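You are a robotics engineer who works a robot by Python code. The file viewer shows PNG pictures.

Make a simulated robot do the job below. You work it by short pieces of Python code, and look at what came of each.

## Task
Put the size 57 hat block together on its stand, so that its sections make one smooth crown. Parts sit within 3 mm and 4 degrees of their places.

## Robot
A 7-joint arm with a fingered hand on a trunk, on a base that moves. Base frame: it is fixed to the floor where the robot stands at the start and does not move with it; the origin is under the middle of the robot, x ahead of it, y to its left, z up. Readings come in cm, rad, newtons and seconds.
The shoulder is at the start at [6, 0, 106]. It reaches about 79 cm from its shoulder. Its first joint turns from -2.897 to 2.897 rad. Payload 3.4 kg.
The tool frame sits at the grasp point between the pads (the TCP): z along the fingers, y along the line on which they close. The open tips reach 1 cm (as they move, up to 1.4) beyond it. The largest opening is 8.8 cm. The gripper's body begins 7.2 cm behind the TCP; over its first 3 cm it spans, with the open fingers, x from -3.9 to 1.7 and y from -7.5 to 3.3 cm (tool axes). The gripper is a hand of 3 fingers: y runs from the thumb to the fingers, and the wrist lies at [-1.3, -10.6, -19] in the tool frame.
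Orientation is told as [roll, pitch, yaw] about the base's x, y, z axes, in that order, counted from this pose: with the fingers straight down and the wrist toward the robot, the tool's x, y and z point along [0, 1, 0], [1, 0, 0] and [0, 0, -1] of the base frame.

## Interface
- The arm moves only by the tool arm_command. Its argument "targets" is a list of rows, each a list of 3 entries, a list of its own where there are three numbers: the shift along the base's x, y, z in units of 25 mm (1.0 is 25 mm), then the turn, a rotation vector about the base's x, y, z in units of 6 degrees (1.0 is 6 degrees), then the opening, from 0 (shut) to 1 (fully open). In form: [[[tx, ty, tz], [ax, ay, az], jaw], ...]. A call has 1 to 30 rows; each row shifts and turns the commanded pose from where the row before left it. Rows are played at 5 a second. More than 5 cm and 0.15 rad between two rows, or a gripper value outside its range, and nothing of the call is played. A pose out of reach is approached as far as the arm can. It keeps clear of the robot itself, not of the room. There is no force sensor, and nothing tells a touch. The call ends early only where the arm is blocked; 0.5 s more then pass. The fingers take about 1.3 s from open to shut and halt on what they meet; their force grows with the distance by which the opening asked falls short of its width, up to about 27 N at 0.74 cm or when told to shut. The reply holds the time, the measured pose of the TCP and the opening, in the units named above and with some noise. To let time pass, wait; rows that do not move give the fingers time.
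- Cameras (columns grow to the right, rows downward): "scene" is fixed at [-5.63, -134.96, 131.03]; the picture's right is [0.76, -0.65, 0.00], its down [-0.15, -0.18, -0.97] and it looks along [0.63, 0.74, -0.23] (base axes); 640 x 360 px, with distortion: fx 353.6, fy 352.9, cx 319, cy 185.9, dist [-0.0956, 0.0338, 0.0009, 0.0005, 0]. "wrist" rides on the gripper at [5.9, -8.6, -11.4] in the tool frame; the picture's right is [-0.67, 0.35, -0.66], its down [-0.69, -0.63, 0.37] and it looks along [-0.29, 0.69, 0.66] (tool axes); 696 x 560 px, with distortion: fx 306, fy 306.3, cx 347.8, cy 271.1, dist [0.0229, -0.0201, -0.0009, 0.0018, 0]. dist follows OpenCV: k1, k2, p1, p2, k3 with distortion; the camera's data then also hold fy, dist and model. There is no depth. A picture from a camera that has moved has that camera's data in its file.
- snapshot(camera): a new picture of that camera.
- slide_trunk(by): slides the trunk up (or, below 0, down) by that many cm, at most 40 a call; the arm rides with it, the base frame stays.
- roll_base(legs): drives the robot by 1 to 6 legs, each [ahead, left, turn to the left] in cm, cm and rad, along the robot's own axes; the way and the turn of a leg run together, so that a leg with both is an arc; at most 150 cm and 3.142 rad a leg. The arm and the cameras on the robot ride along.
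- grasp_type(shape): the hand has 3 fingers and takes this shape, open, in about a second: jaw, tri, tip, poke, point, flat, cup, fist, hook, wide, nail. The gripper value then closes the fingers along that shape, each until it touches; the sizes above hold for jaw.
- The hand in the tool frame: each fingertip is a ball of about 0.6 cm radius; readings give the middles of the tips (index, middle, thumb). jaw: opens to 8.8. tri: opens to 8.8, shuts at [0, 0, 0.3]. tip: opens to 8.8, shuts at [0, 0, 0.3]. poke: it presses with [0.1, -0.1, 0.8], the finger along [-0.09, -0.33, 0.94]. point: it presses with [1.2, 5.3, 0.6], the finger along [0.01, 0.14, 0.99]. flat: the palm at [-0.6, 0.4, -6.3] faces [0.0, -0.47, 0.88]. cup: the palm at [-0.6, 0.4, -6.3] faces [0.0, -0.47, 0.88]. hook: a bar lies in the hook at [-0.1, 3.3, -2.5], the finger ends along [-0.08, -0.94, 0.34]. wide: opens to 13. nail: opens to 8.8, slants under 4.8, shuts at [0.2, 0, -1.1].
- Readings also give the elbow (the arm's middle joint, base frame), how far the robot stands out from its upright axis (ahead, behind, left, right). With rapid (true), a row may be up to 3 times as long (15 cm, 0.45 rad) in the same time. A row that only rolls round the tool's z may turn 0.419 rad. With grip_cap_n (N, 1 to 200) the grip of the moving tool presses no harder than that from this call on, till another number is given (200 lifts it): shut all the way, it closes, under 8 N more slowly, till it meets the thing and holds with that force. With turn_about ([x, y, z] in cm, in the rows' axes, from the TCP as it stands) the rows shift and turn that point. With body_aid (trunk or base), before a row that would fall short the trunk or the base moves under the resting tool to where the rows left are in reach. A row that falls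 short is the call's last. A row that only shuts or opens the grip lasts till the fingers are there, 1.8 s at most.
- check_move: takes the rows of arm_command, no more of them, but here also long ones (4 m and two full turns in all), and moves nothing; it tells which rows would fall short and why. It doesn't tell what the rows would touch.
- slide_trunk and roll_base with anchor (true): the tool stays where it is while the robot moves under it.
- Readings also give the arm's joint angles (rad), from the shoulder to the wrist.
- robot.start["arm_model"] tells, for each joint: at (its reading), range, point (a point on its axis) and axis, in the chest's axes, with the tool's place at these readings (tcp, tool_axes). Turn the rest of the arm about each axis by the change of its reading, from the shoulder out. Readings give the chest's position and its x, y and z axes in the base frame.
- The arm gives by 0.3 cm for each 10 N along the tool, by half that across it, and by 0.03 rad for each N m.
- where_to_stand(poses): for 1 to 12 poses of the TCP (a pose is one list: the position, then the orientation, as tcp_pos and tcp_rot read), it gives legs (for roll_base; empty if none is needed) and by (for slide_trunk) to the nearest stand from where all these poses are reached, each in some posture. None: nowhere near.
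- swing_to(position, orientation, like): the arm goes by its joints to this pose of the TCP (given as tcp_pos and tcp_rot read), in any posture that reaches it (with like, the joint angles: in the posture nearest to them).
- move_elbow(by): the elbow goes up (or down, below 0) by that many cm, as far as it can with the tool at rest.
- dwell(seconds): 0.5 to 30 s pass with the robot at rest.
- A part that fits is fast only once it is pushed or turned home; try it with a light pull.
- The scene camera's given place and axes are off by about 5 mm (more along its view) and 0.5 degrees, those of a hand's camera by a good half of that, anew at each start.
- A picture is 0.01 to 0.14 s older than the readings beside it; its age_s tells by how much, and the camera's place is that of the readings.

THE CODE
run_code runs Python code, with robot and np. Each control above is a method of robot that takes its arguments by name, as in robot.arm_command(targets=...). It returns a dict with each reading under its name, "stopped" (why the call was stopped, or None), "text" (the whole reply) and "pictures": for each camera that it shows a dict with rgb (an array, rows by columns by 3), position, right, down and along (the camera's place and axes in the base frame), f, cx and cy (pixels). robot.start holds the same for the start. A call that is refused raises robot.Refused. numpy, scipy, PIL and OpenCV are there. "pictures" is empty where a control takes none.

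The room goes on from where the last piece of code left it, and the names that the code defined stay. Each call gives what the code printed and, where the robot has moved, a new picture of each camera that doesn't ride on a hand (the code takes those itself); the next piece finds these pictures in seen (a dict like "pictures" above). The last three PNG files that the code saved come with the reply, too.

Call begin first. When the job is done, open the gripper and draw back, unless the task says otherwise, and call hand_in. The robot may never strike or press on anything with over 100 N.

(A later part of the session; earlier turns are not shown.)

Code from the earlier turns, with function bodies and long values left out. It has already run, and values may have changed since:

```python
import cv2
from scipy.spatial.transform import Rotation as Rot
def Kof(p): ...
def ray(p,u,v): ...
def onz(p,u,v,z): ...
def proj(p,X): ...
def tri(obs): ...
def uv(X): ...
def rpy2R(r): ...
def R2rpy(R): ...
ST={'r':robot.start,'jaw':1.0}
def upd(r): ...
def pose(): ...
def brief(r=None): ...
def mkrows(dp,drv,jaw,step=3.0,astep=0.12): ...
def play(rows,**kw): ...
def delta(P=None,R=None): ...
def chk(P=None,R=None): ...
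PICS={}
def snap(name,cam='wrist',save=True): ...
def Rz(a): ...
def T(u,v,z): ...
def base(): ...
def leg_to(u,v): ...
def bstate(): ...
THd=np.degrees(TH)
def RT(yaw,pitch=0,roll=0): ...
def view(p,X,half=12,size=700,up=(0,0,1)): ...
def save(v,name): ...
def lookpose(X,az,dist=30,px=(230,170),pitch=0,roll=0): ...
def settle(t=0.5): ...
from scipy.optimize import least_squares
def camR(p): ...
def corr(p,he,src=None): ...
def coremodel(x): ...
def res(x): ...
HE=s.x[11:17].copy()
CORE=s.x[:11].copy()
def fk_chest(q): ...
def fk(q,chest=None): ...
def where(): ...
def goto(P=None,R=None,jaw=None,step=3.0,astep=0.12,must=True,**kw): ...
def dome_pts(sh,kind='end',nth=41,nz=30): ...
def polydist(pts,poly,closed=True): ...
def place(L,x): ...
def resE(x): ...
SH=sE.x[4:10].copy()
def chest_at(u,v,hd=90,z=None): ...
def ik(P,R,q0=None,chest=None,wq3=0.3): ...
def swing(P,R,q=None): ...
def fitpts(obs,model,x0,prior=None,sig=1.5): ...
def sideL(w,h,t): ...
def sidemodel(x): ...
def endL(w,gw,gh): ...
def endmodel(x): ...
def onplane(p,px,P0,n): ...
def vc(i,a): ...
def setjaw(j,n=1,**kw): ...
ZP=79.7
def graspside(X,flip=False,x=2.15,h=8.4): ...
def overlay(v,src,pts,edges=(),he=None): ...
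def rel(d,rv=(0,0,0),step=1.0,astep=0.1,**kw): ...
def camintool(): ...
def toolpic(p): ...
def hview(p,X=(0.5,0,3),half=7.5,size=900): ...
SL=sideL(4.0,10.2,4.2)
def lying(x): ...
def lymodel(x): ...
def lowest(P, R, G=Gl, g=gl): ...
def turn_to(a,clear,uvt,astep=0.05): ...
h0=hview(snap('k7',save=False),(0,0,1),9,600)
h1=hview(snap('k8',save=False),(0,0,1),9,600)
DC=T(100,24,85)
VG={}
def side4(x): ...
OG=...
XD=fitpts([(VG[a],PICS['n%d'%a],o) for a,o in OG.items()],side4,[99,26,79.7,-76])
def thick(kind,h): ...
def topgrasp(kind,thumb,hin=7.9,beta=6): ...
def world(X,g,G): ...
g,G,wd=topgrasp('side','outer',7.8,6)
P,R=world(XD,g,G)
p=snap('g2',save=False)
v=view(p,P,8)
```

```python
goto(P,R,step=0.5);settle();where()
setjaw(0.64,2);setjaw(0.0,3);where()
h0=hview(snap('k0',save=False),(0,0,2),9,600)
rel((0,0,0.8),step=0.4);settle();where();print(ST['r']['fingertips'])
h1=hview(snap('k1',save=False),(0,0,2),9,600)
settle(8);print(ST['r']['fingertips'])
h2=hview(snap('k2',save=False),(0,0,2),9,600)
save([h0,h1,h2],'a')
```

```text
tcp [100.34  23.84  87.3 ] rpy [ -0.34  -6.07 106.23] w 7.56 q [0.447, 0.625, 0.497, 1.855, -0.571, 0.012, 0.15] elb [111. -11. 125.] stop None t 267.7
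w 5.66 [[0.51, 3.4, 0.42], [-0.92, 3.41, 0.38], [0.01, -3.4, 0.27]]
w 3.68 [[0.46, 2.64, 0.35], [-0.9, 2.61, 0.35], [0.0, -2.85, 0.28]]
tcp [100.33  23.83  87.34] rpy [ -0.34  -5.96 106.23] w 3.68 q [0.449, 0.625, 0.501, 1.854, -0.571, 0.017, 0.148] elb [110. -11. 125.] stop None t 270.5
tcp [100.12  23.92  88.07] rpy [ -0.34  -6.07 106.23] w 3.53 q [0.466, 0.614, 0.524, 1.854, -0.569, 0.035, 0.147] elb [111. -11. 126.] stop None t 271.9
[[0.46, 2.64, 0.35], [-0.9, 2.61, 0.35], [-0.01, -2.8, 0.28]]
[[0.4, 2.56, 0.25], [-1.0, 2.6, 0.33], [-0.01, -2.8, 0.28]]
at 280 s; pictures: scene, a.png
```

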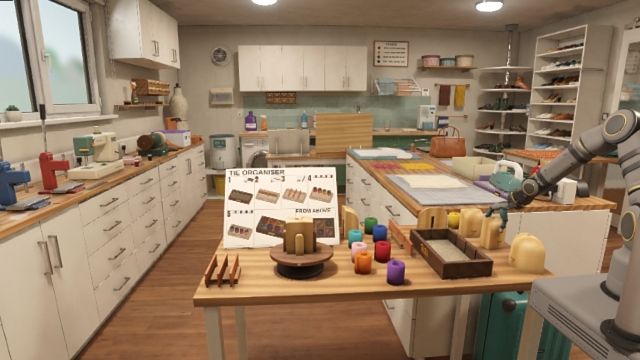

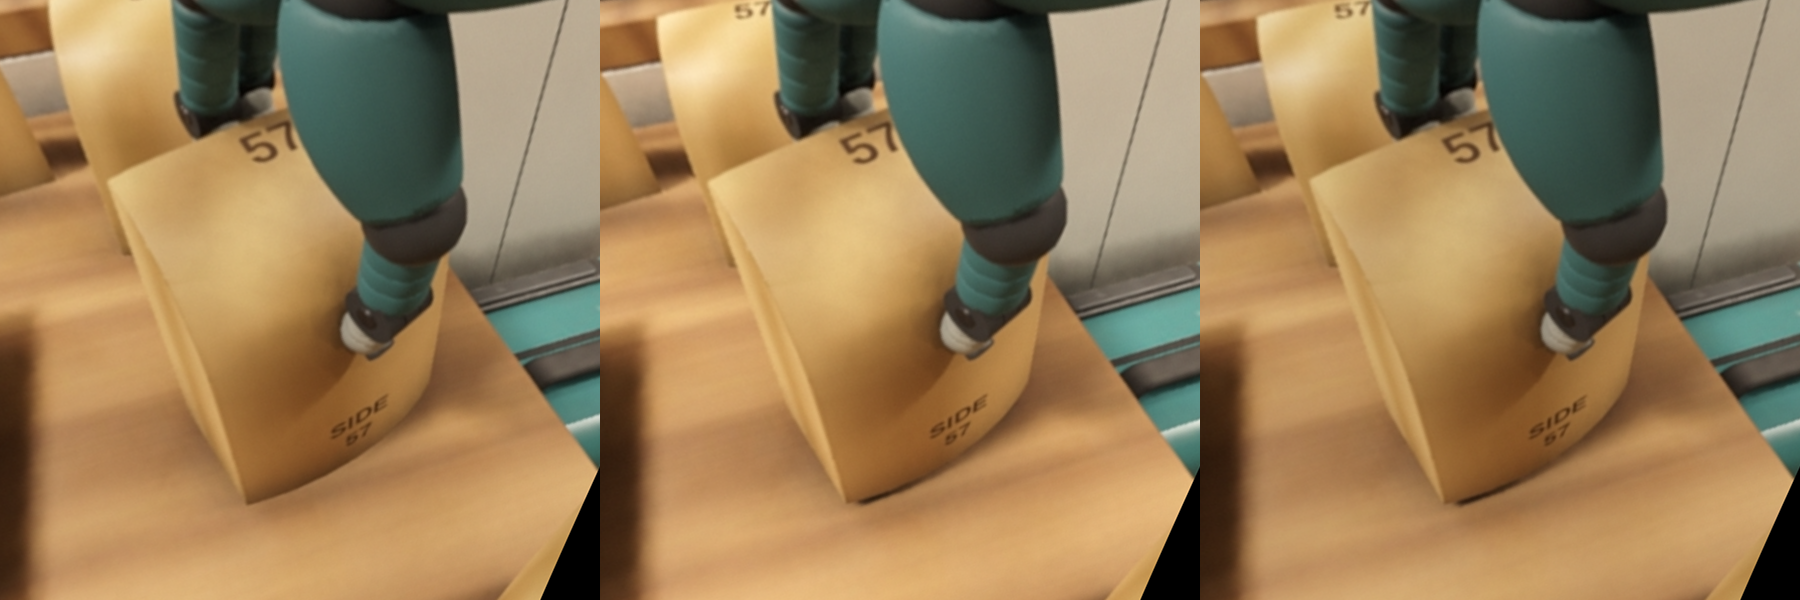

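```python
P0,Rr=pose();Pn=P0+Rz(THd)@np.array([-2,0.5,0.3])
q=ST['r']['joint angles']
for a in (0,-30,-60,-100): q,e1,e2=ik(Pn,Rz(a)@Rr,q);print(a,q,e1,e2)
print(chk(Pn,Rz(-100)@Rr))
goto(Pn,Rr,step=0.7)
goto(Pn,Rz(-50)@Rr,astep=0.06);where()
h0=hview(snap('k0',save=False),(0,0,2),9,600)
goto(Pn,Rz(-100)@Rr,astep=0.06);settle();where();print(ST['r']['fingertips'])
h1=hview(snap('k1',save=False),(0,0,2),9,600)
save([h0,h1,view(snap('s','scene',False),pose()[0],14,600)],'a')
```

```text
0 [ 0.3   0.59  0.39  1.83  0.03  0.03 -0.36] 0.0 0.0
-30 [-0.21  0.55 -0.02  1.83 -1.37  0.3   1.69] 0.0 0.0
-60 [-0.31  0.67  0.    1.62 -1.06  0.77  1.85] 0.0 0.0
-100 [-0.35  0.99  0.    1.05 -0.74  1.39  2.07] 0.0 0.0
every row is in reach
fingertips at the last pose, as now bent (base frame): [[119.5, -86.6, 88.3], [118.8, -87.8, 88.3], [114.7, -84.3, 87.8]]
tcp [98.   24.43 88.44] rpy [ 0.   -6.53 56.49] w 3.44 q [-0.955, 0.833, -0.876, 1.723, -0.056, 0.344, 1.061] elb [ 89. -14. 122.] stop None t 284.9
tcp [98.41 24.22 88.36] rpy [-0.23 -6.13  6.02] w 3.41 q [-0.813, 1.211, -0.969, 1.066, 0.15, 1.262, 1.676] elb [ 88.  -8. 113.] stop None t 289.0
[[0.5, 2.61, 0.31], [-1.0, 2.6, 0.33], [0.02, -2.67, 0.38]]
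at 289 s; pictures: scene, a.png
```

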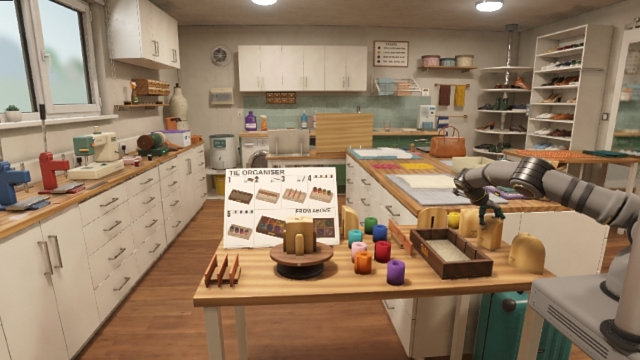

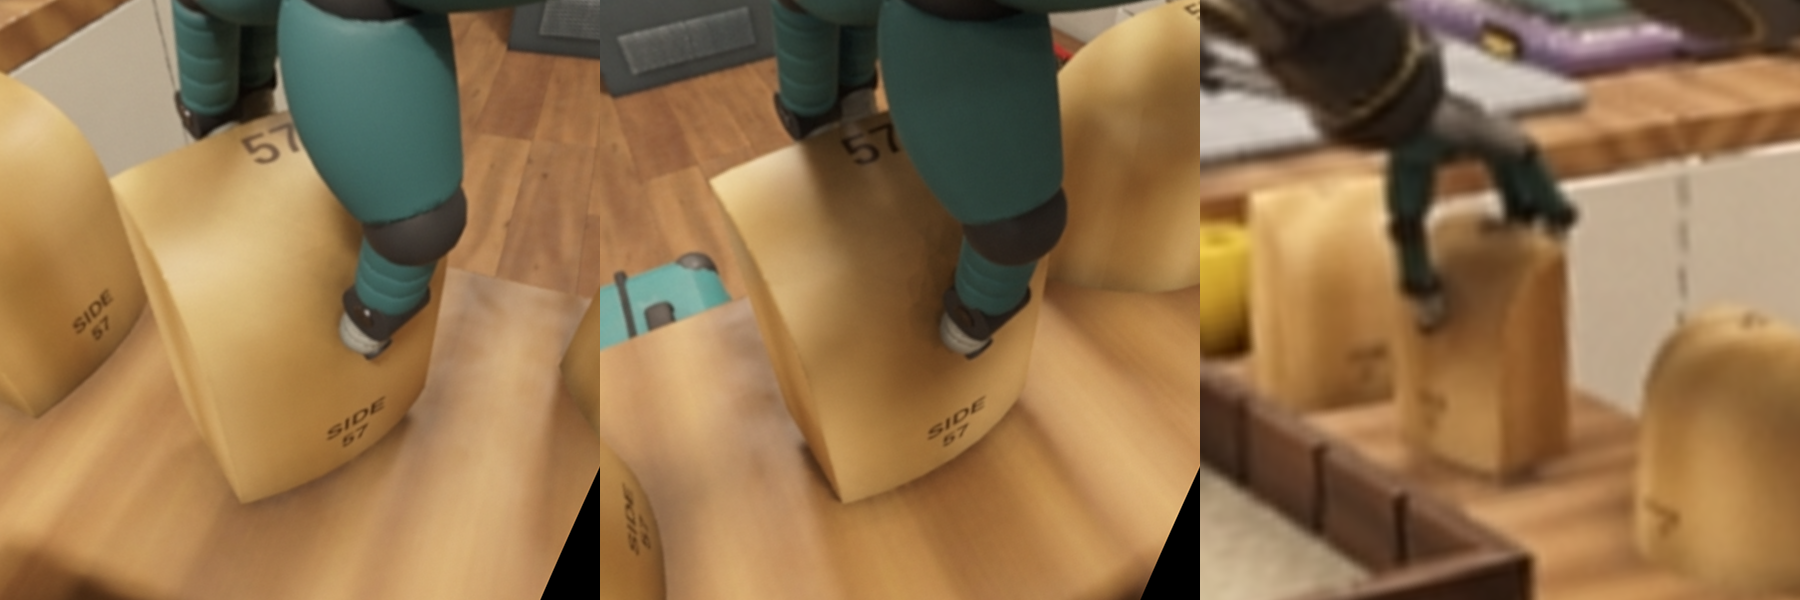

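```python
rel((0,0,-1.15),step=0.3);settle();where()
h0=hview(snap('k0',save=False),(0,0,2),9,600)
setjaw(0.62,2);setjaw(0.85,2)
rel((0,0,13),step=1.5);where()
goto(T(100,15,108),RT(60));where()
swing(T(108,14,108),RT(130))
DC=T(99,24,85);VG={}
for az in (150,185):
    P,R=lookpose(DC,az,29);P[2]+=3
    print(chk(P,R).split('fingertips')[0][:100],ik(P,R))
```

```text
tcp [98.59 24.47 87.38] rpy [-0.17 -6.07  6.02] w 3.41 q [-0.808, 1.227, -0.962, 1.065, 0.155, 1.25, 1.684] elb [ 88.  -8. 113.] stop None t 290.6
w 5.59 [[0.42, 3.37, 0.38], [-0.93, 3.28, 0.35], [0.0, -3.47, 0.19]]
w 7.53 [[0.44, 4.41, 0.42], [-1.1, 4.28, 0.45], [0.0, -4.38, 0.21]]
tcp [ 98.54  24.35 100.3 ] rpy [-0.17 -6.13  6.02] w 7.53 q [-0.78, 1.042, -1.023, 0.93, 0.079, 1.48, 1.553] elb [ 90.  -9. 118.] stop None t 295.4
tcp [ 99.87  14.93 107.89] rpy [-0.23  0.06 60.27] w 7.54 q [-1.702, -0.045, -1.429, 1.852, -0.632, 0.911, 1.084] elb [105. -24. 132.] stop None t 297.7
tcp [108.04  13.94 108.08] rpy [  0.06  -0.06 130.23] w 7.54 q [0.237, 0.08, -0.101, 1.749, 0.651, 1.049, -1.292] elb [106. -22. 132.] stop None t 301.0
every row is in reach
 (array([ 0.41,  0.66,  0.02,  1.28,  0.69,  1.05, -1.5 ]), 0.0, 0.0)
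would fall short: row 2 (row 2: the arm is stretched; short by 6.1 cm and 0.192 rad; no clear postur (array([ 0.33,  1.27,  0.17,  0.24,  0.49,  1.6 , -1.64]), 4.39, 4.8)
at 301 s; pictures: scene
```

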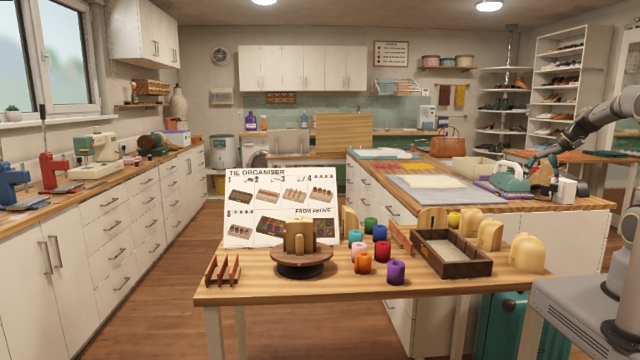

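```python
for az in (120,150,168):
    P,R=lookpose(DC,az,28);P[2]+=3
    goto(P,R);settle();where();snap('n%d'%az,save=False);VG[az]=view(PICS['n%d'%az],DC,9,600)
save([VG[120],VG[150],VG[168]],'a')
```

```text
tcp [112.02  16.9   96.52] rpy [ -0.11   0.   105.25] w 7.54 q [0.326, 0.236, -0.01, 1.95, 0.75, 0.524, -1.178] elb [107. -19. 131.] stop None t 303.1
tcp [114.23  24.18  96.28] rpy [  0.17  -0.06 135.79] w 7.54 q [0.428, 0.684, 0.054, 1.279, 0.672, 1.021, -1.497] elb [112. -11. 124.] stop None t 306.0
tcp [113.12  29.01  96.52] rpy [ -0.06   0.06 153.84] w 7.54 q [0.368, 1.171, 0.08, 0.431, 0.569, 1.468, -1.485] elb [113.  -4. 113.] stop None t 307.9
at 308 s; pictures: scene, a.png
```

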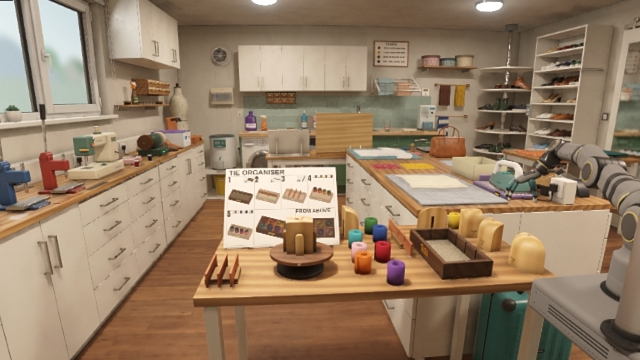

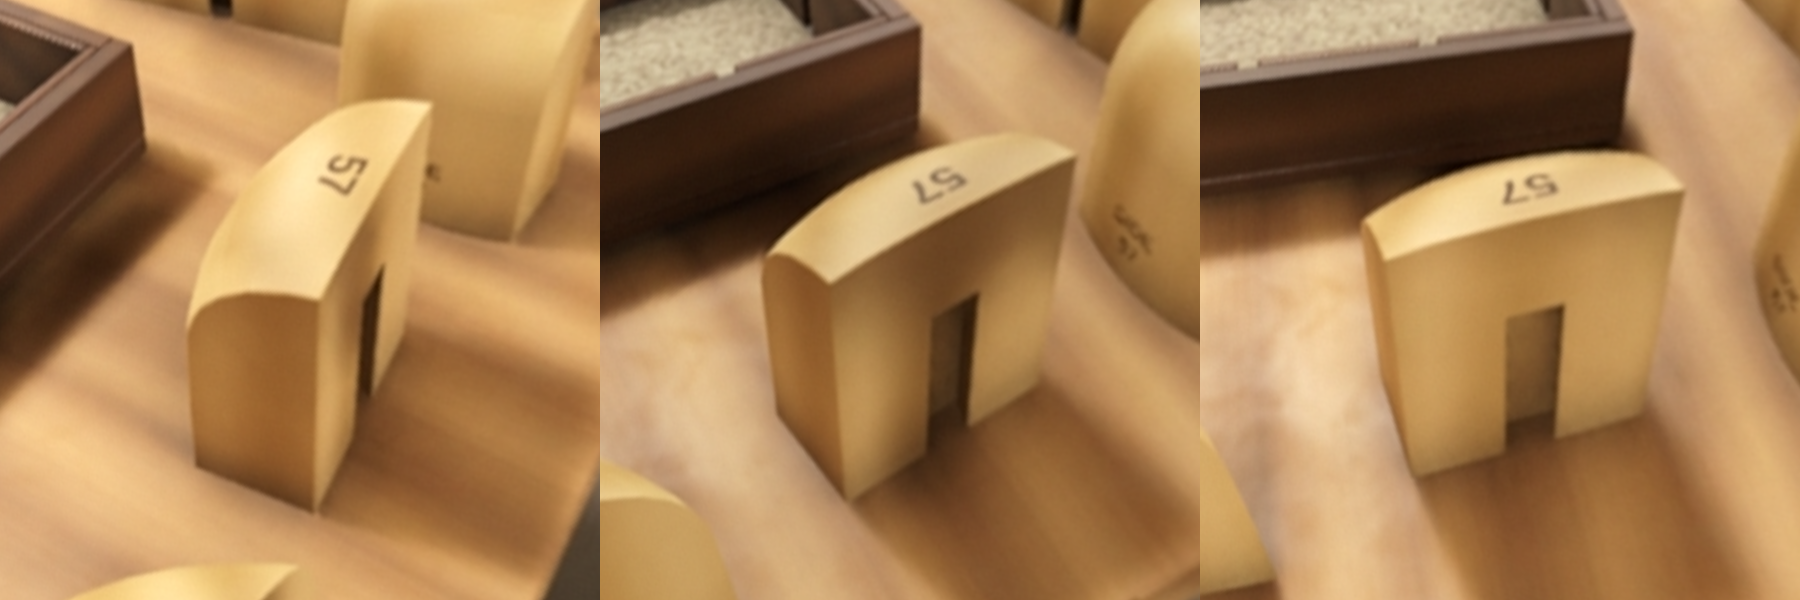

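```python
def sideG(w,h,t,gw,gh): return {**sideL(w,h,t),'gp':(0,gw,0),'gm':(0,-gw,0),'hp':(0,gw,gh),'hm':(0,-gw,gh)}
OG={120:dict(tp=(319,299),tm=(432,102),ip=(316,513),op=(196,465),hp=(364,299),hm=(384,265)),
150:dict(tp=(231,283),tm=(477,155),ip=(248,499),im=(436,385),op=(178,412),hp=(332,317),hm=(378,292),gp=(325,455),gm=(369,427)),
168:dict(tp=(187,260),tm=(485,190),ip=(219,476),im=(442,414),hp=(306,317),hm=(364,304),gp=(305,451),gm=(356,437))}
x=fitpts([(VG[a],PICS['n%d'%a],o) for a,o in OG.items()],lambda x:{k:place(v,x)[0] for k,v in sideG(*x[4:]).items()},[100.8,24.5,79.7,186,4,10.2,4.2,.9,6.7],prior=lambda x:[(x[2]-ZP)/0.08])
XD=x[:4].copy();XD[2]=ZP;SL=sideG(3.99,10.2,4.2,x[7],x[8])
g,G,wd=topgrasp('side','inner',7.9,5);print(g,wd)
P,R=world(XD,g,G);print(ik(P,R),ik(P+[0,0,8],R))
print(chk(P+[0,0,8],R))
```

```text
fit [101.1   24.43  79.68 185.65   3.93  10.22   4.23   0.84   6.8 ] 
 sd [0.08 0.07 0.08 0.23 0.02 0.04 0.05 0.02 0.04] rms 0.82
[2.33 0.1  7.92] 4.630000000000046
(array([ 0.08,  1.02,  0.03,  0.95,  0.55,  1.3 , -1.91]), 0.0, 0.0) (array([ 0.08,  0.92,  0.03,  0.87,  0.53,  1.46, -1.82]), 0.0, 0.0)
every row is in reach
fingertips at the last pose, as now bent (base frame): [[113.5, -84.5, 94.8], [114.3, -83.3, 94.8], [121.3, -88.5, 95.8]]
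at 308 s; pictures: scene
```

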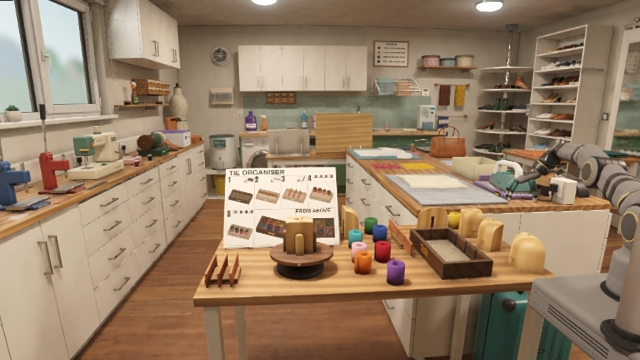

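```python
def approach(P,R):
    goto(P+[0,0,8],R,step=2.5);goto(P+[0,0,3],R,step=1.5);goto(P,R,step=0.8);settle()
    for i in range(2):
        dp,drv=delta(P,R)
        if np.linalg.norm(dp)<0.14: break
        play(mkrows(dp*0.8,drv*0.5,ST['jaw']));settle()
    where();print('aim',uv(P))
approach(P,R)
p=snap('g2',save=False);v=view(p,P-[0,0,2],8,600);a=overlay(v,p,side4(XD))
setjaw(0.64,2);setjaw(0.0,3);where()
h0=hview(snap('k0',save=False),(0,0,2),9,600)
rel((0,0,0.8),step=0.4);settle();where();print(ST['r']['fingertips'])
h1=hview(snap('k1',save=False),(0,0,2),9,600)
save([a,h0,h1],'a')
settle(10);print(ST['r']['fingertips'])
HV=lambda n:hview(PICS[n],(0,-1,2.5),8,900)
snap('k2',save=False);save([HV('k1'),HV('k2')],'b')
```

```text
tcp [98.72 24.07 87.71] rpy [   0.17    5.21 -174.48] w 7.54 q [0.145, 1.037, 0.162, 0.937, 0.426, 1.288, -1.861] elb [107.  -4. 116.] stop None t 314.0
aim [98.79 24.1  87.62]
w 5.73 [[0.44, 3.26, 0.47], [-0.9, 3.44, 0.37], [0.04, -3.48, 0.22]]
w 3.46 [[0.35, 2.51, 0.33], [-0.96, 2.6, 0.3], [-0.05, -2.77, 0.31]]
tcp [98.65 23.96 87.7 ] rpy [   0.11    5.16 -174.48] w 3.46 q [0.145, 1.037, 0.164, 0.937, 0.428, 1.29, -1.862] elb [107.  -4. 116.] stop None t 317.0
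tcp [98.73 24.16 88.46] rpy [   0.29    5.16 -174.31] w 3.4 q [0.145, 1.025, 0.164, 0.93, 0.424, 1.306, -1.852] elb [107.  -4. 116.] stop None t 318.6
[[0.35, 2.51, 0.33], [-0.96, 2.6, 0.3], [-0.05, -2.77, 0.31]]
[[0.54, 2.49, 0.27], [-0.99, 2.49, 0.29], [-0.05, -2.77, 0.31]]
at 329 s; pictures: scene, a.png, b.png
```

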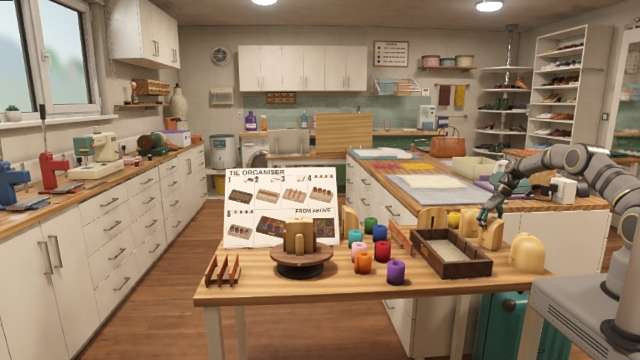

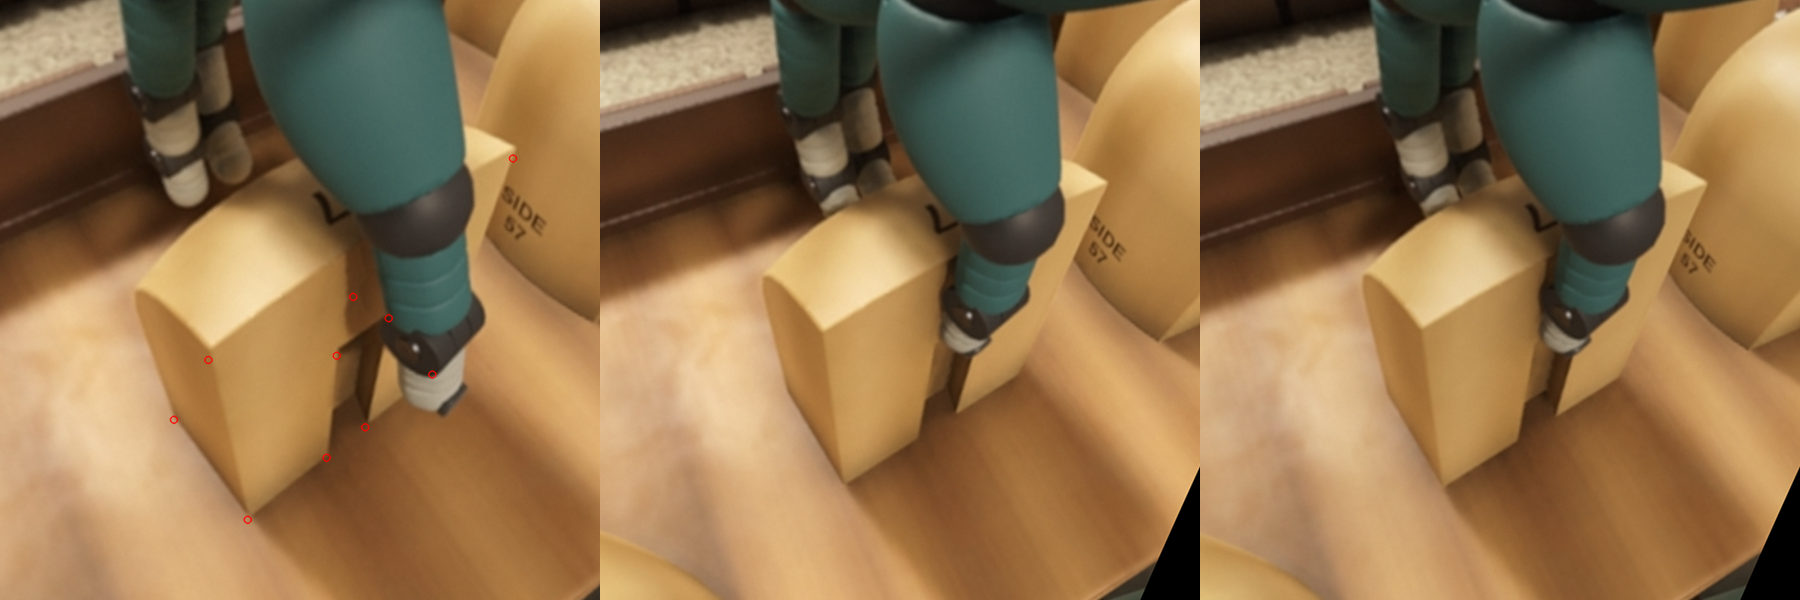

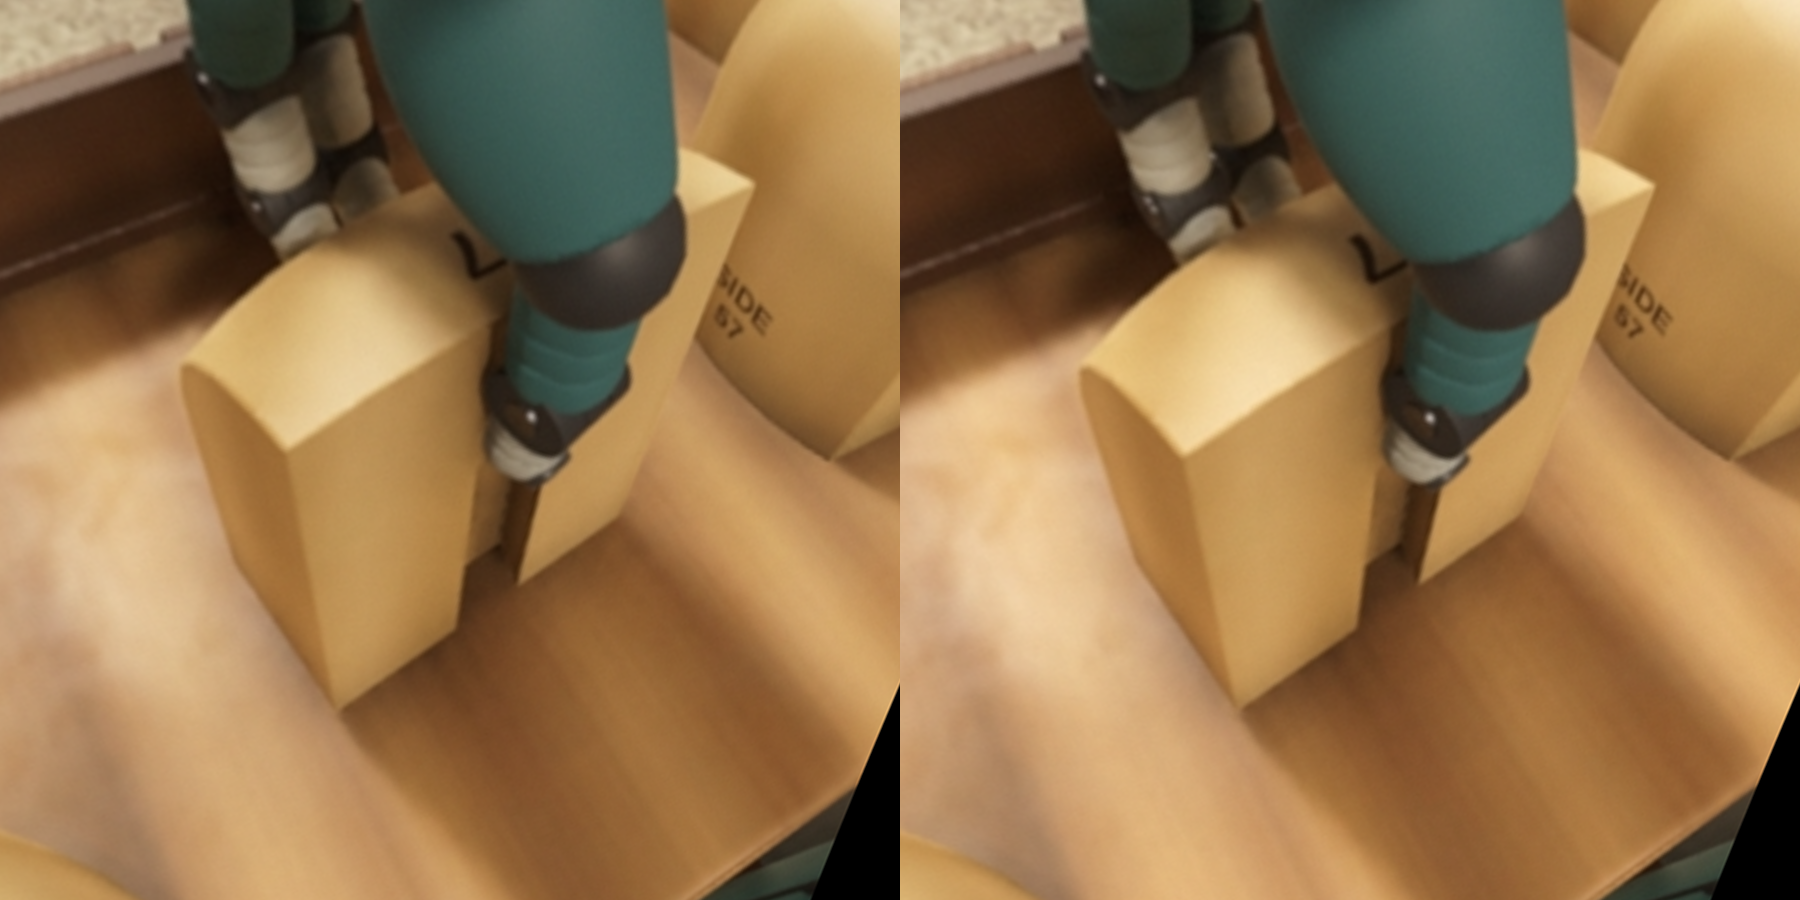

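```python
def track(a,b,pts,win=61):
    ga,gb=[cv2.GaussianBlur(cv2.cvtColor(x['rgb'],cv2.COLOR_RGB2GRAY).astype('f4'),(0,0),2) for x in (a,b)]
    out=[]
    for (u,v) in pts:
        h=win//2;t=ga[v-h:v+h+1,u-h:u+h+1];m=cv2.matchTemplate(gb[v-h-25:v+h+26,u-h-25:u+h+26],t,cv2.TM_CCOEFF_NORMED)
        j,i=np.unravel_index(m.argmax(),m.shape);j=min(max(j,1),49);i=min(max(i,1),49)
        dx=(m[j,i-1]-m[j,i+1])/(2*(m[j,i-1]-2*m[j,i]+m[j,i+1]));dy=(m[j-1,i]-m[j+1,i])/(2*(m[j-1,i]-2*m[j,i]+m[j+1,i]))
        out.append((i-25+dx,j-25+dy))
    return np.array(out)
pts=[(287,451),(745,185),(340,700),(519,580)]
print('k0-k1',track(HV('k0'),HV('k1'),pts).tolist())
print('k1-k2',track(HV('k1'),HV('k2'),pts).round(1).tolist())
setjaw(0.0,2,grip_cap_n=12);snap('k3',save=False);print('cap change',track(HV('k2'),HV('k3'),pts).round(1).tolist())
settle(8);snap('k4',save=False);print('12N 8s',track(HV('k3'),HV('k4'),pts).round(1).tolist(),ST['r']['fingertips'])
save([HV('k3'),HV('k4')],'b')
```

```text
k0-k1 [[-2.0705048590898514, -4.834833160042763], [-0.5933570861816406, 0.6801645159721375], [-2.646762400865555, 6.736780166625977], [-0.6803159117698669, 5.457087427377701]]
k1-k2 [[-2.6, 5.6], [0.3, 1.7], [0.8, -0.8], [1.0, -0.8]]
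w 3.75 [[0.51, 2.51, 0.42], [-0.99, 2.49, 0.29], [-0.02, -2.8, 0.24]]
cap change [[5.4, 10.0], [3.5, 0.4], [7.4, 1.0], [5.8, -1.4]]
12N 8s [[4.1, -5.1], [-1.2, 4.8], [-7.9, 7.1], [-7.1, 6.8]] [[0.51, 2.51, 0.42], [-0.88, 2.49, 0.25], [-0.02, -2.8, 0.24]]
at 338 s; pictures: scene, b.png
```

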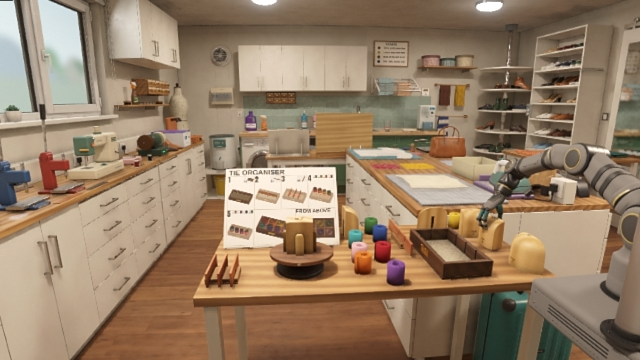

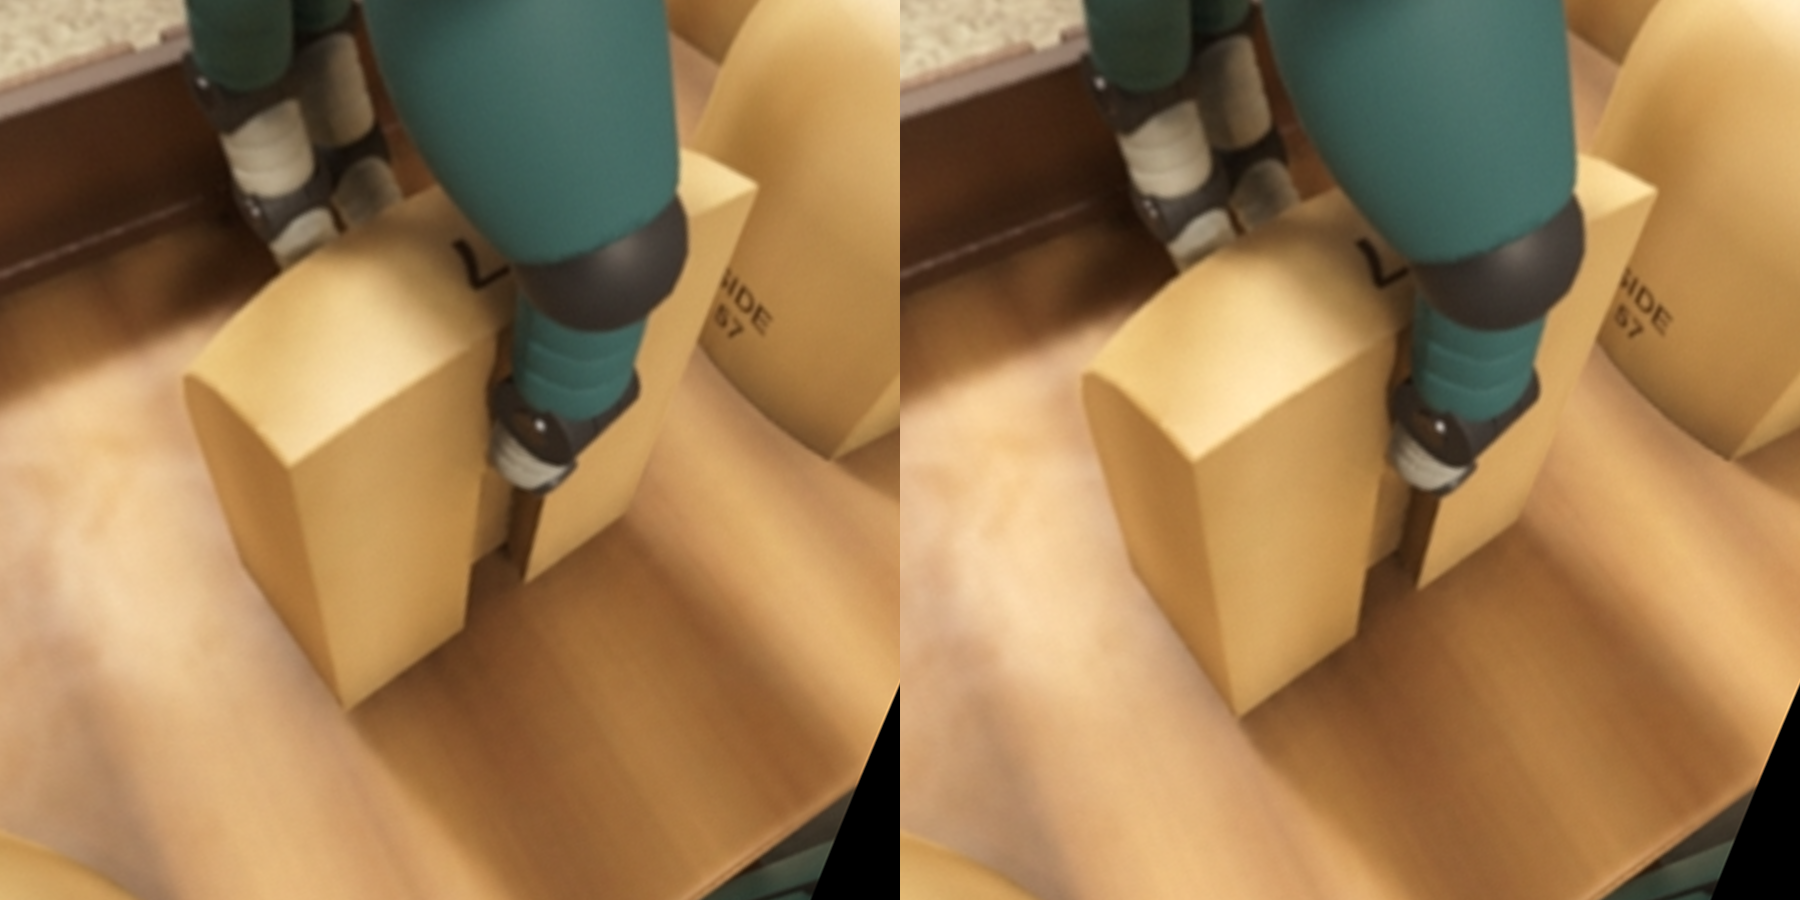

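```python
from scipy.ndimage import map_coordinates
def ztop(X,Y):
    a,b,h0,H,n,m=SH;r=np.hypot(X/a,Y/b);return h0+(H-h0)*np.clip(1-r**n,0,1)**(1/m)
def seg(a,b,n=12): 
    t=np.linspace(0.08,0.92,n)[:,None];a=np.array(a,float);b=np.array(b,float);P=a+t*(b-a);return P,np.tile((b-a)/np.linalg.norm(b-a),(n,1))
def curve(P):
    P=np.array(P,float);D=np.gradient(P,axis=0);return P,D/np.linalg.norm(D,axis=1)[:,None]
def rz(z):
    a,b,h0,H,n,m=SH;return (1-((z-h0)/(H-h0))**m)**(1/n)
def edges_side(gw=0.85,gh=6.78,w=3.97):
    E=[];nx=(-1,0,0);a,b=SH[:2];hc=10.22;dz=hc-ztop(4,2.8)
    def add(c,*ns): E.append((c[0],c[1],[np.broadcast_to(np.array(n,float),c[0].shape) for n in ns]))
    ys=np.linspace(-3.7,3.7,20);add(curve(np.c_[0*ys,ys,ztop(ys,2.8)+dz]),nx,(0.1,0,1))
    for s in(-1,1):
        add(seg((0,s*w,0),(0,s*w,hc),20),nx,(0,s,0));add(seg((0,s*w,0),(0,s*gw,0),10),nx)
        add(seg((0,s*gw,0),(0,s*gw,gh),12),nx);add(seg((0,s*w,0),(4.2,s*w,0),10),(0,s,0))
        zs=np.r_[np.linspace(0.5,7,8),np.linspace(7.5,10.0,8)];xs=b*np.sqrt(np.clip(rz(zs)**2-(4/a)**2,0,9))-2.8-0.07
        add(curve(np.c_[xs,0*xs+s*w,zs+dz*zs/10]),(0,s,0))
    add(seg((0,-gw,gh),(0,gw,gh),4),nx)
    ys=np.linspace(-3.7,3.7,16);xs=b*np.sqrt(1-(ys/a)**2)-2.8-0.07;add(curve(np.c_[xs,ys,0*ys]),np.c_[xs+2.8,ys*0.64,0*ys])
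    return E
def edges_end(gw,gh=6.75,w=7.08):
    E=[];nx=(-1,0,0);a,b=SH[:2]
    def add(c,*ns): E.append((c[0],c[1],[np.broadcast_to(np.array(n,float),c[0].shape) for n in ns]))
    zs=np.r_[np.linspace(0.5,7,10),np.linspace(7.5,10.2,8)];yy=b*np.sqrt(np.clip(rz(zs)**2-(4/a)**2,0,9))*w/7.1
    ys=np.linspace(-2.5,2.5,8);add(curve(np.c_[0*ys,ys,ztop(4,ys)]),nx,(0.1,0,1))
    for s in(-1,1):
        add(curve(np.c_[0*zs,s*yy,zs]),nx);add(seg((0,s*w,0),(0,s*gw,0),14),nx);add(seg((0,s*gw,0),(0,s*gw,gh),12),nx)
    add(seg((0,-gw,gh),(0,gw,gh),4),nx)
    th=np.linspace(-1.08,1.08,26);add(curve(np.c_[a*np.cos(th)-4,b*np.sin(th),0*th]),np.c_[np.cos(th)/a,np.sin(th)/b,0*th])
    return E
def handmask(img):
    f=img.astype('f4');m=((f[...,1]>f[...,0]*0.97)|((f.max(2)-f.min(2))<0.27*f.max(2))&(f.max(2)<215))
    return cv2.dilate(m.astype('u1'),np.ones((13,13),'u1'))>0
def edgeobs(v,c,O,R,E,rng,mask,minc=1.0):
    f=cv2.GaussianBlur(v['rgb'].astype('f4'),(0,0),1.5);Ps=[];Qs=[];Ns=[];H,W=mask.shape
    for P,D,ns in E:
        X=O+P@R.T;vis=np.zeros(len(P),bool);vd=c['position']-X;vd/=np.linalg.norm(vd,axis=1)[:,None]
        for n in ns: vis|=((n@R.T)*vd).sum(1)/np.linalg.norm(n,axis=1)>0.08
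        if not vis.any(): continue
        q=proj(c,X);t=proj(c,X+0.05*D@R.T)-q;t/=np.linalg.norm(t,axis=1)[:,None];nn=np.c_[-t[:,1],t[:,0]]
        for i in np.where(vis)[0]:
            if not(20<q[i,0]<W-20 and 20<q[i,1]<H-20) or mask[int(q[i,1]),int(q[i,0])]: continue
            ss=np.arange(-rng-2,rng+2.01,0.5);pp=q[i]+ss[:,None,None]*nn[i]+np.linspace(-6,6,5)[None,:,None]*t[i]
            pr=np.stack([map_coordinates(f[...,k],[pp[...,1],pp[...,0]],order=1,mode='nearest').mean(1) for k in range(3)],1)
            gr=np.linalg.norm(pr[8:]-pr[:-8],axis=1)/4;k=np.argmax(gr*(1-0.3*(ss[4:-4]/rng)**2))
            if gr[k]<minc or k in(0,len(gr)-1): continue
            Ps.append(P[i]);Qs.append(q[i]+ss[4+k]*nn[i]);Ns.append(nn[i])
    return np.array(Ps),np.array(Qs),np.array(Ns)
def fitedges(v,c,O,R,E,rngs=(14,8,5,4),prior=(0.6,0.06),show=True,extra=None):
    mask=handmask(v['rgb']);O0,Rs=O.copy(),R.copy();x=np.zeros(6);ctr=np.array([0,0,6.])
    if extra is not None: mask|=extra
    def PR(x):
        Rn=Rs@Rot.from_rotvec(x[3:]).as_matrix();return O0+Rs@ctr+x[:3]-Rn@ctr,Rn
    for rng in rngs:
        P,Q,N=edgeobs(v,c,*PR(x),E,rng,mask)
        def f(x):
            O,R=PR(x);return np.r_[((proj(c,O+P@R.T)-Q)*N).sum(1)/1.5,x[:3]/prior[0],x[3:]/prior[1]]
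        s=least_squares(f,x,loss='soft_l1',x_scale=[1,1,1,.1,.1,.1]);x=s.x
    O,R=PR(x);img=np.ascontiguousarray(v['rgb'].copy())
    for a,b in zip(proj(c,O+P@R.T),Q):
        cv2.circle(img,(int(a[0]*8),int(a[1]*8)),12,(255,0,0),-1,cv2.LINE_AA,3);cv2.circle(img,(int(b[0]*8),int(b[1]*8)),8,(0,0,255),-1,cv2.LINE_AA,3)
    return O,R,img,(len(P),round(float(np.median(np.abs(s.fun[:-6]))*1.5),2))
ES=edges_side()
def inhand(name,O,R,E,X=(0,-1,2.5),half=8,**kw):
    tp=toolpic(PICS[name]);v=view(tp,X,half,900,up=(0,0,-1));c=corr(v,HE,tp)
    O,R,img,st=fitedges(v,c,O,R,E,**kw)
    print(name,'TCP in section',R.T@(-O),'rot vs plan',np.degrees(Rot.from_matrix(G@R).as_rotvec()),st)
    return O,R,img
Oh,Rh=-G.T@g,G.T;ims=[]
for n in('k0','k1','k2','k3','k4'):
    Oh,Rh,img=inhand(n,Oh,Rh,ES,rngs=(20,10,5,4));ims.append(img)
save([ims[0],ims[-1]],'a')
```

```text
k0 TCP in section [2.43 0.41 7.92] rot vs plan [ 0.09  0.93 -0.29] (119, 0.49)
k1 TCP in section [2.42 0.42 7.93] rot vs plan [ 0.5   1.56 -0.63] (118, 0.49)
k2 TCP in section [2.45 0.38 7.92] rot vs plan [ 0.01  1.33 -0.73] (120, 0.47)
k3 TCP in section [2.55 0.38 7.91] rot vs plan [-0.7   1.2  -0.26] (118, 0.48)
k4 TCP in section [2.55 0.36 7.93] rot vs plan [ 0.87  1.32 -0.  ] (118, 0.47)
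at 338 s; pictures: a.png
```

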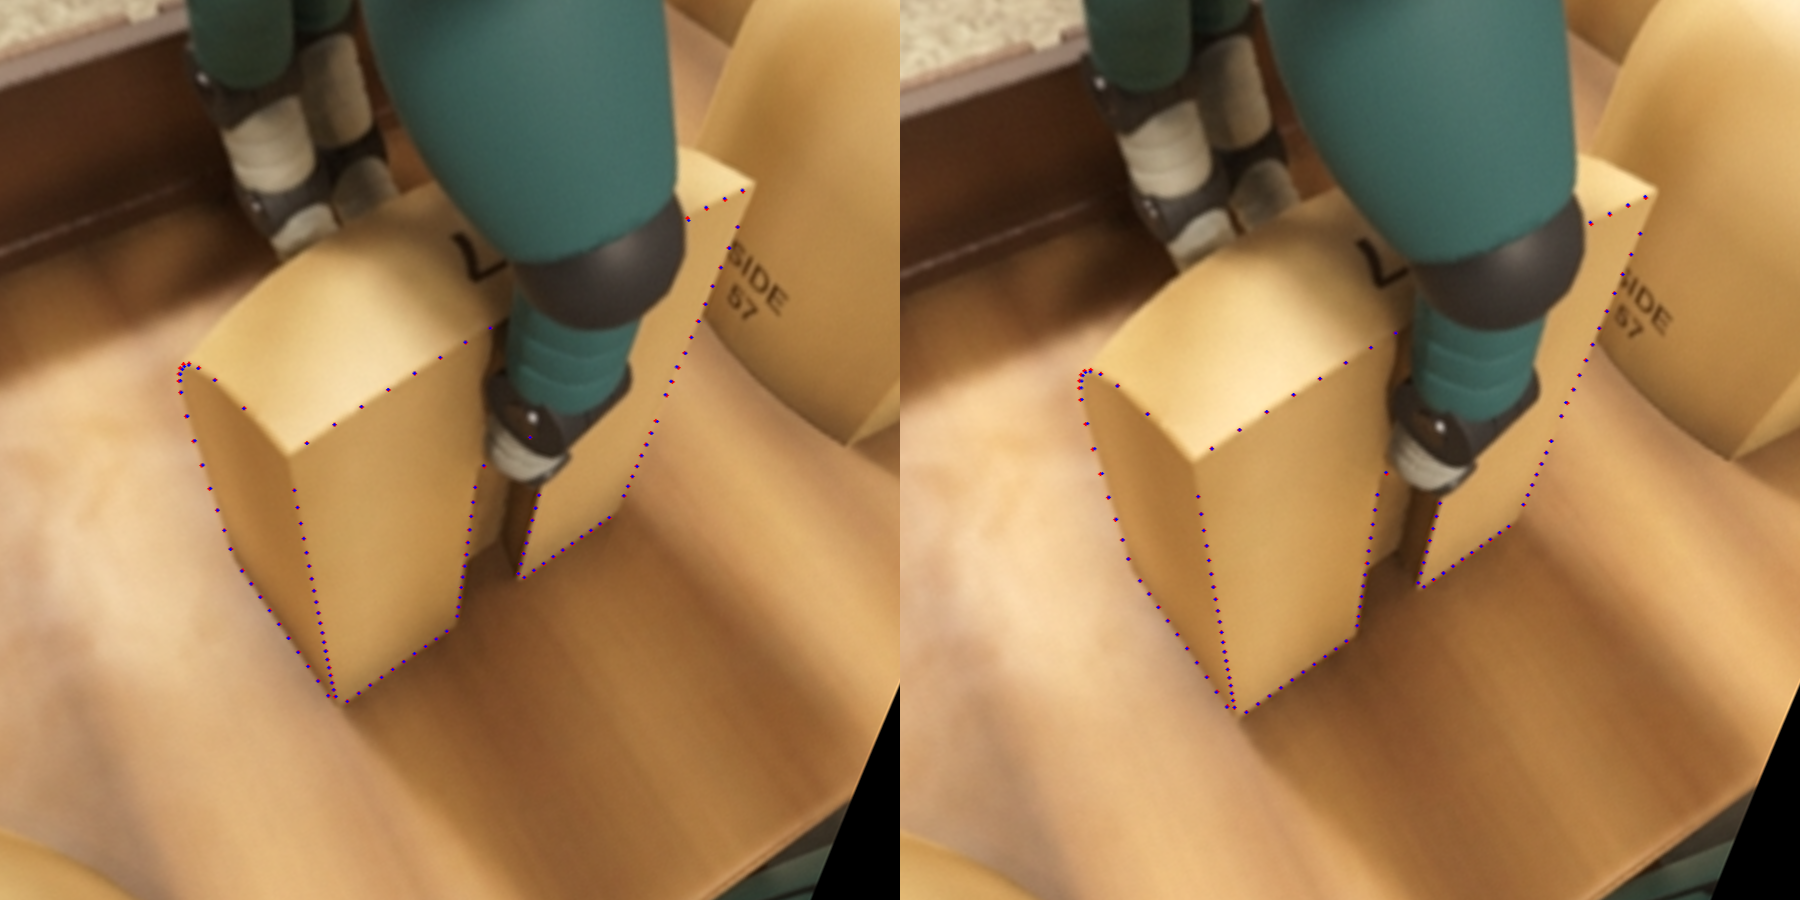

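```python
setjaw(0.0,2,grip_cap_n=200)
rel((0,0,4),step=0.8);snap('k5',save=False);Oh,Rh,img=inhand('k5',Oh,Rh,ES)
rel((0,-2,9),step=1.2);where();snap('k6',save=False);Oh,Rh,img=inhand('k6',Oh,Rh,ES)
Rt=Rz(THd+CORE[3]+90)@G
print(chk(T(93,18,101),Rt))
goto(T(93,18,101),Rt,step=1.5,astep=0.07);settle();where()
snap('k7',save=False);Oh,Rh,img=inhand('k7',Oh,Rh,ES);save(img,'a')
```

```text
w 3.38 [[0.6, 2.35, 0.42], [-1.02, 2.53, 0.29], [-0.07, -2.68, 0.31]]
k5 TCP in section [2.52 0.37 7.89] rot vs plan [-0.22  1.75  0.55] (119, 0.15)
tcp [ 98.63  22.02 101.3 ] rpy [   0.17    5.16 -174.31] w 3.37 q [0.134, 0.785, 0.136, 0.925, 0.454, 1.52, -1.738] elb [106.  -7. 122.] stop None t 341.7
k6 TCP in section [2.53 0.31 7.92] rot vs plan [ 0.26  1.74 -1.34] (114, 0.44)
every row is in reach
fingertips at the last pose, as now bent (base frame): [[110.2, -85.7, 100.5], [111.4, -86.7, 100.6], [107.3, -90.1, 101.1]]
tcp [ 92.97  17.85 101.32] rpy [-0.46  5.04 86.8 ] w 3.31 q [-0.513, 0.206, -0.267, 1.798, -0.208, 0.621, 0.461] elb [101. -20. 131.] stop None t 347.6
k7 TCP in section [2.49 0.28 8.  ] rot vs plan [ 2.09  2.27 -1.86] (106, 0.51)
at 348 s; pictures: scene, a.png
```

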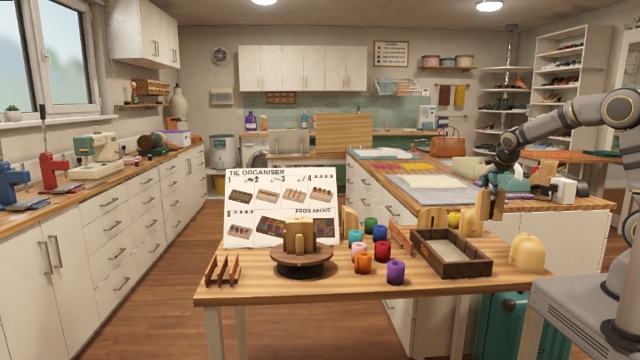

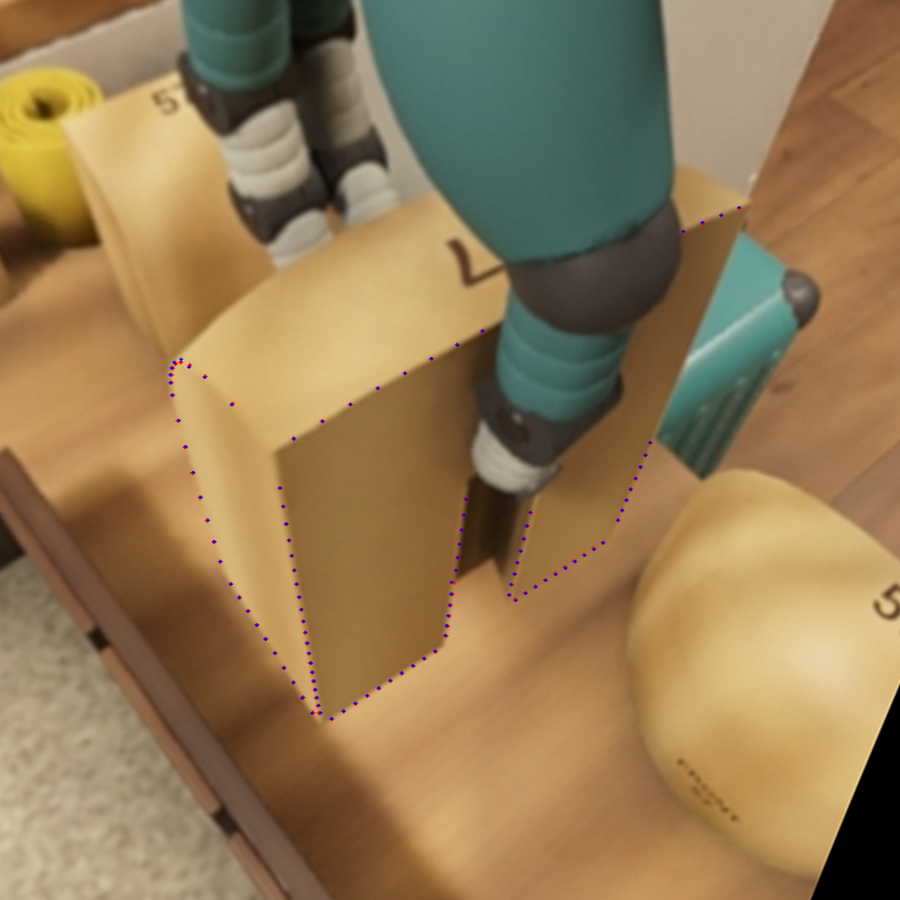

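```python
upd(robot.roll_base(legs=[leg_to(63,-31)]));bstate();where()
snap('k8',save=False);Oh,Rh,img=inhand('k8',Oh,Rh,ES);save(img,'a')
def edges_core():
    E=[];a,b=4.0,2.78;hc=10.18;dz=hc-ztop(4,2.8)
    def add(c,*ns): E.append((c[0],c[1],[np.broadcast_to(np.array(n,float),c[0].shape) for n in ns]))
    for s in(-1,1):
        t=np.linspace(-3.7,3.7,18);add(curve(np.c_[t,0*t+s*b,ztop(t,b)+dz]),(0,0,1))
        t=np.linspace(-2.5,2.5,14);add(curve(np.c_[0*t+s*a,t,ztop(a,t)+dz]),(0,0,1))
        for s2 in(-1,1):
            add(seg((s*a,s2*b,0),(s*a,s2*b,hc),14),(s,0,0),(0,s2,0))
            add(seg((s*a,s2*b,0),(s2*0+s*2,s2*b,0),4),(0,s2,0))
    for (nrm,off,w) in(((0,-1,0),b,1.2),((0,1,0),b,1.2),((1,0,0),a,1.52),((-1,0,0),a,0.97)):
        n=np.array(nrm,float);t=np.cross([0,0,1],n);o=n*(off+1.12)
        for s in(-1,1): add(seg(o+s*w*t,o+s*w*t+[0,0,5.7],8),n)
        add(seg(o-w*t,o+w*t,4),n);add(seg(o-(w-.3)*t+[0,0,6.6],o+(w-.3)*t+[0,0,6.6],4),n)
    return E
EC_=edges_core()
Oc=T(CORE[0],CORE[1],86.0);Rc=Rz(THd+CORE[3])
def corefit(name,E=None,extra=None,**kw):
    p=PICS[name];v=view(p,Oc+[0,0,6],9,800);c=corr(v,HE,p)
    O,R,img,st=fitedges(v,c,Oc,Rc,E or EC_,prior=(0.5,0.012),extra=extra(c) if extra else None,**kw)
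    print(name,'core base',uv(O),'top',uv(O+R@[0,0,10.2]),'rpy',Rot.from_matrix(Rz(-THd)@R).as_euler('xyz',degrees=True),st)
    return O,R,img
ims=[corefit(n)[2] for n in('r0','r30','r45','r60','r90','r100','r125','r150','r175')]
save([ims[3],ims[7]],'b')
```

```text
base uv [ 63.6  -31.34] hd 90.18265832311285 [57.4, 27.9, 27.6, 27.8] None
tcp [ 52.33  20.54 101.25] rpy [-0.29  4.98 86.86] w 3.29 q [-0.511, 0.206, -0.267, 1.799, -0.206, 0.621, 0.457] elb [ 60. -17. 131.] stop None t 350.2
k8 TCP in section [2.54 0.37 7.88] rot vs plan [ 0.2   2.16 -0.88] (102, 0.53)
r0 core base [29.9  14.75 86.04] top [29.89 14.7  96.24] rpy [ 0.27 -0.02 -3.07] (107, 0.5)
r30 core base [30.11 14.65 85.95] top [30.13 14.58 96.15] rpy [ 0.38  0.12 -2.5 ] (131, 0.61)
r45 core base [29.99 14.65 85.88] top [30.   14.61 96.08] rpy [ 0.19  0.05 -2.76] (148, 0.55)
r60 core base [30.04 14.67 85.89] top [30.05 14.62 96.09] rpy [ 0.31  0.07 -2.67] (144, 0.55)
r90 core base [30.01 14.6  85.97] top [30.02 14.59 96.17] rpy [ 0.09  0.07 -2.84] (104, 0.51)
r100 core base [30.3  14.42 86.03] top [30.3  14.55 96.23] rpy [-0.71 -0.02 -2.94] (62, 0.52)
r125 core base [30.13 14.6  85.91] top [30.13 14.64 96.11] rpy [-0.25 -0.01 -2.9 ] (151, 0.51)
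r150 core base [30.16 14.62 85.91] top [30.12 14.67 96.11] rpy [-0.26 -0.22 -2.9 ] (154, 0.51)
r175 core base [30.29 14.46 86.07] top [30.26 14.52 96.27] rpy [-0.3  -0.19 -2.82] (116, 0.51)
at 350 s; pictures: scene, a.png, b.png
```

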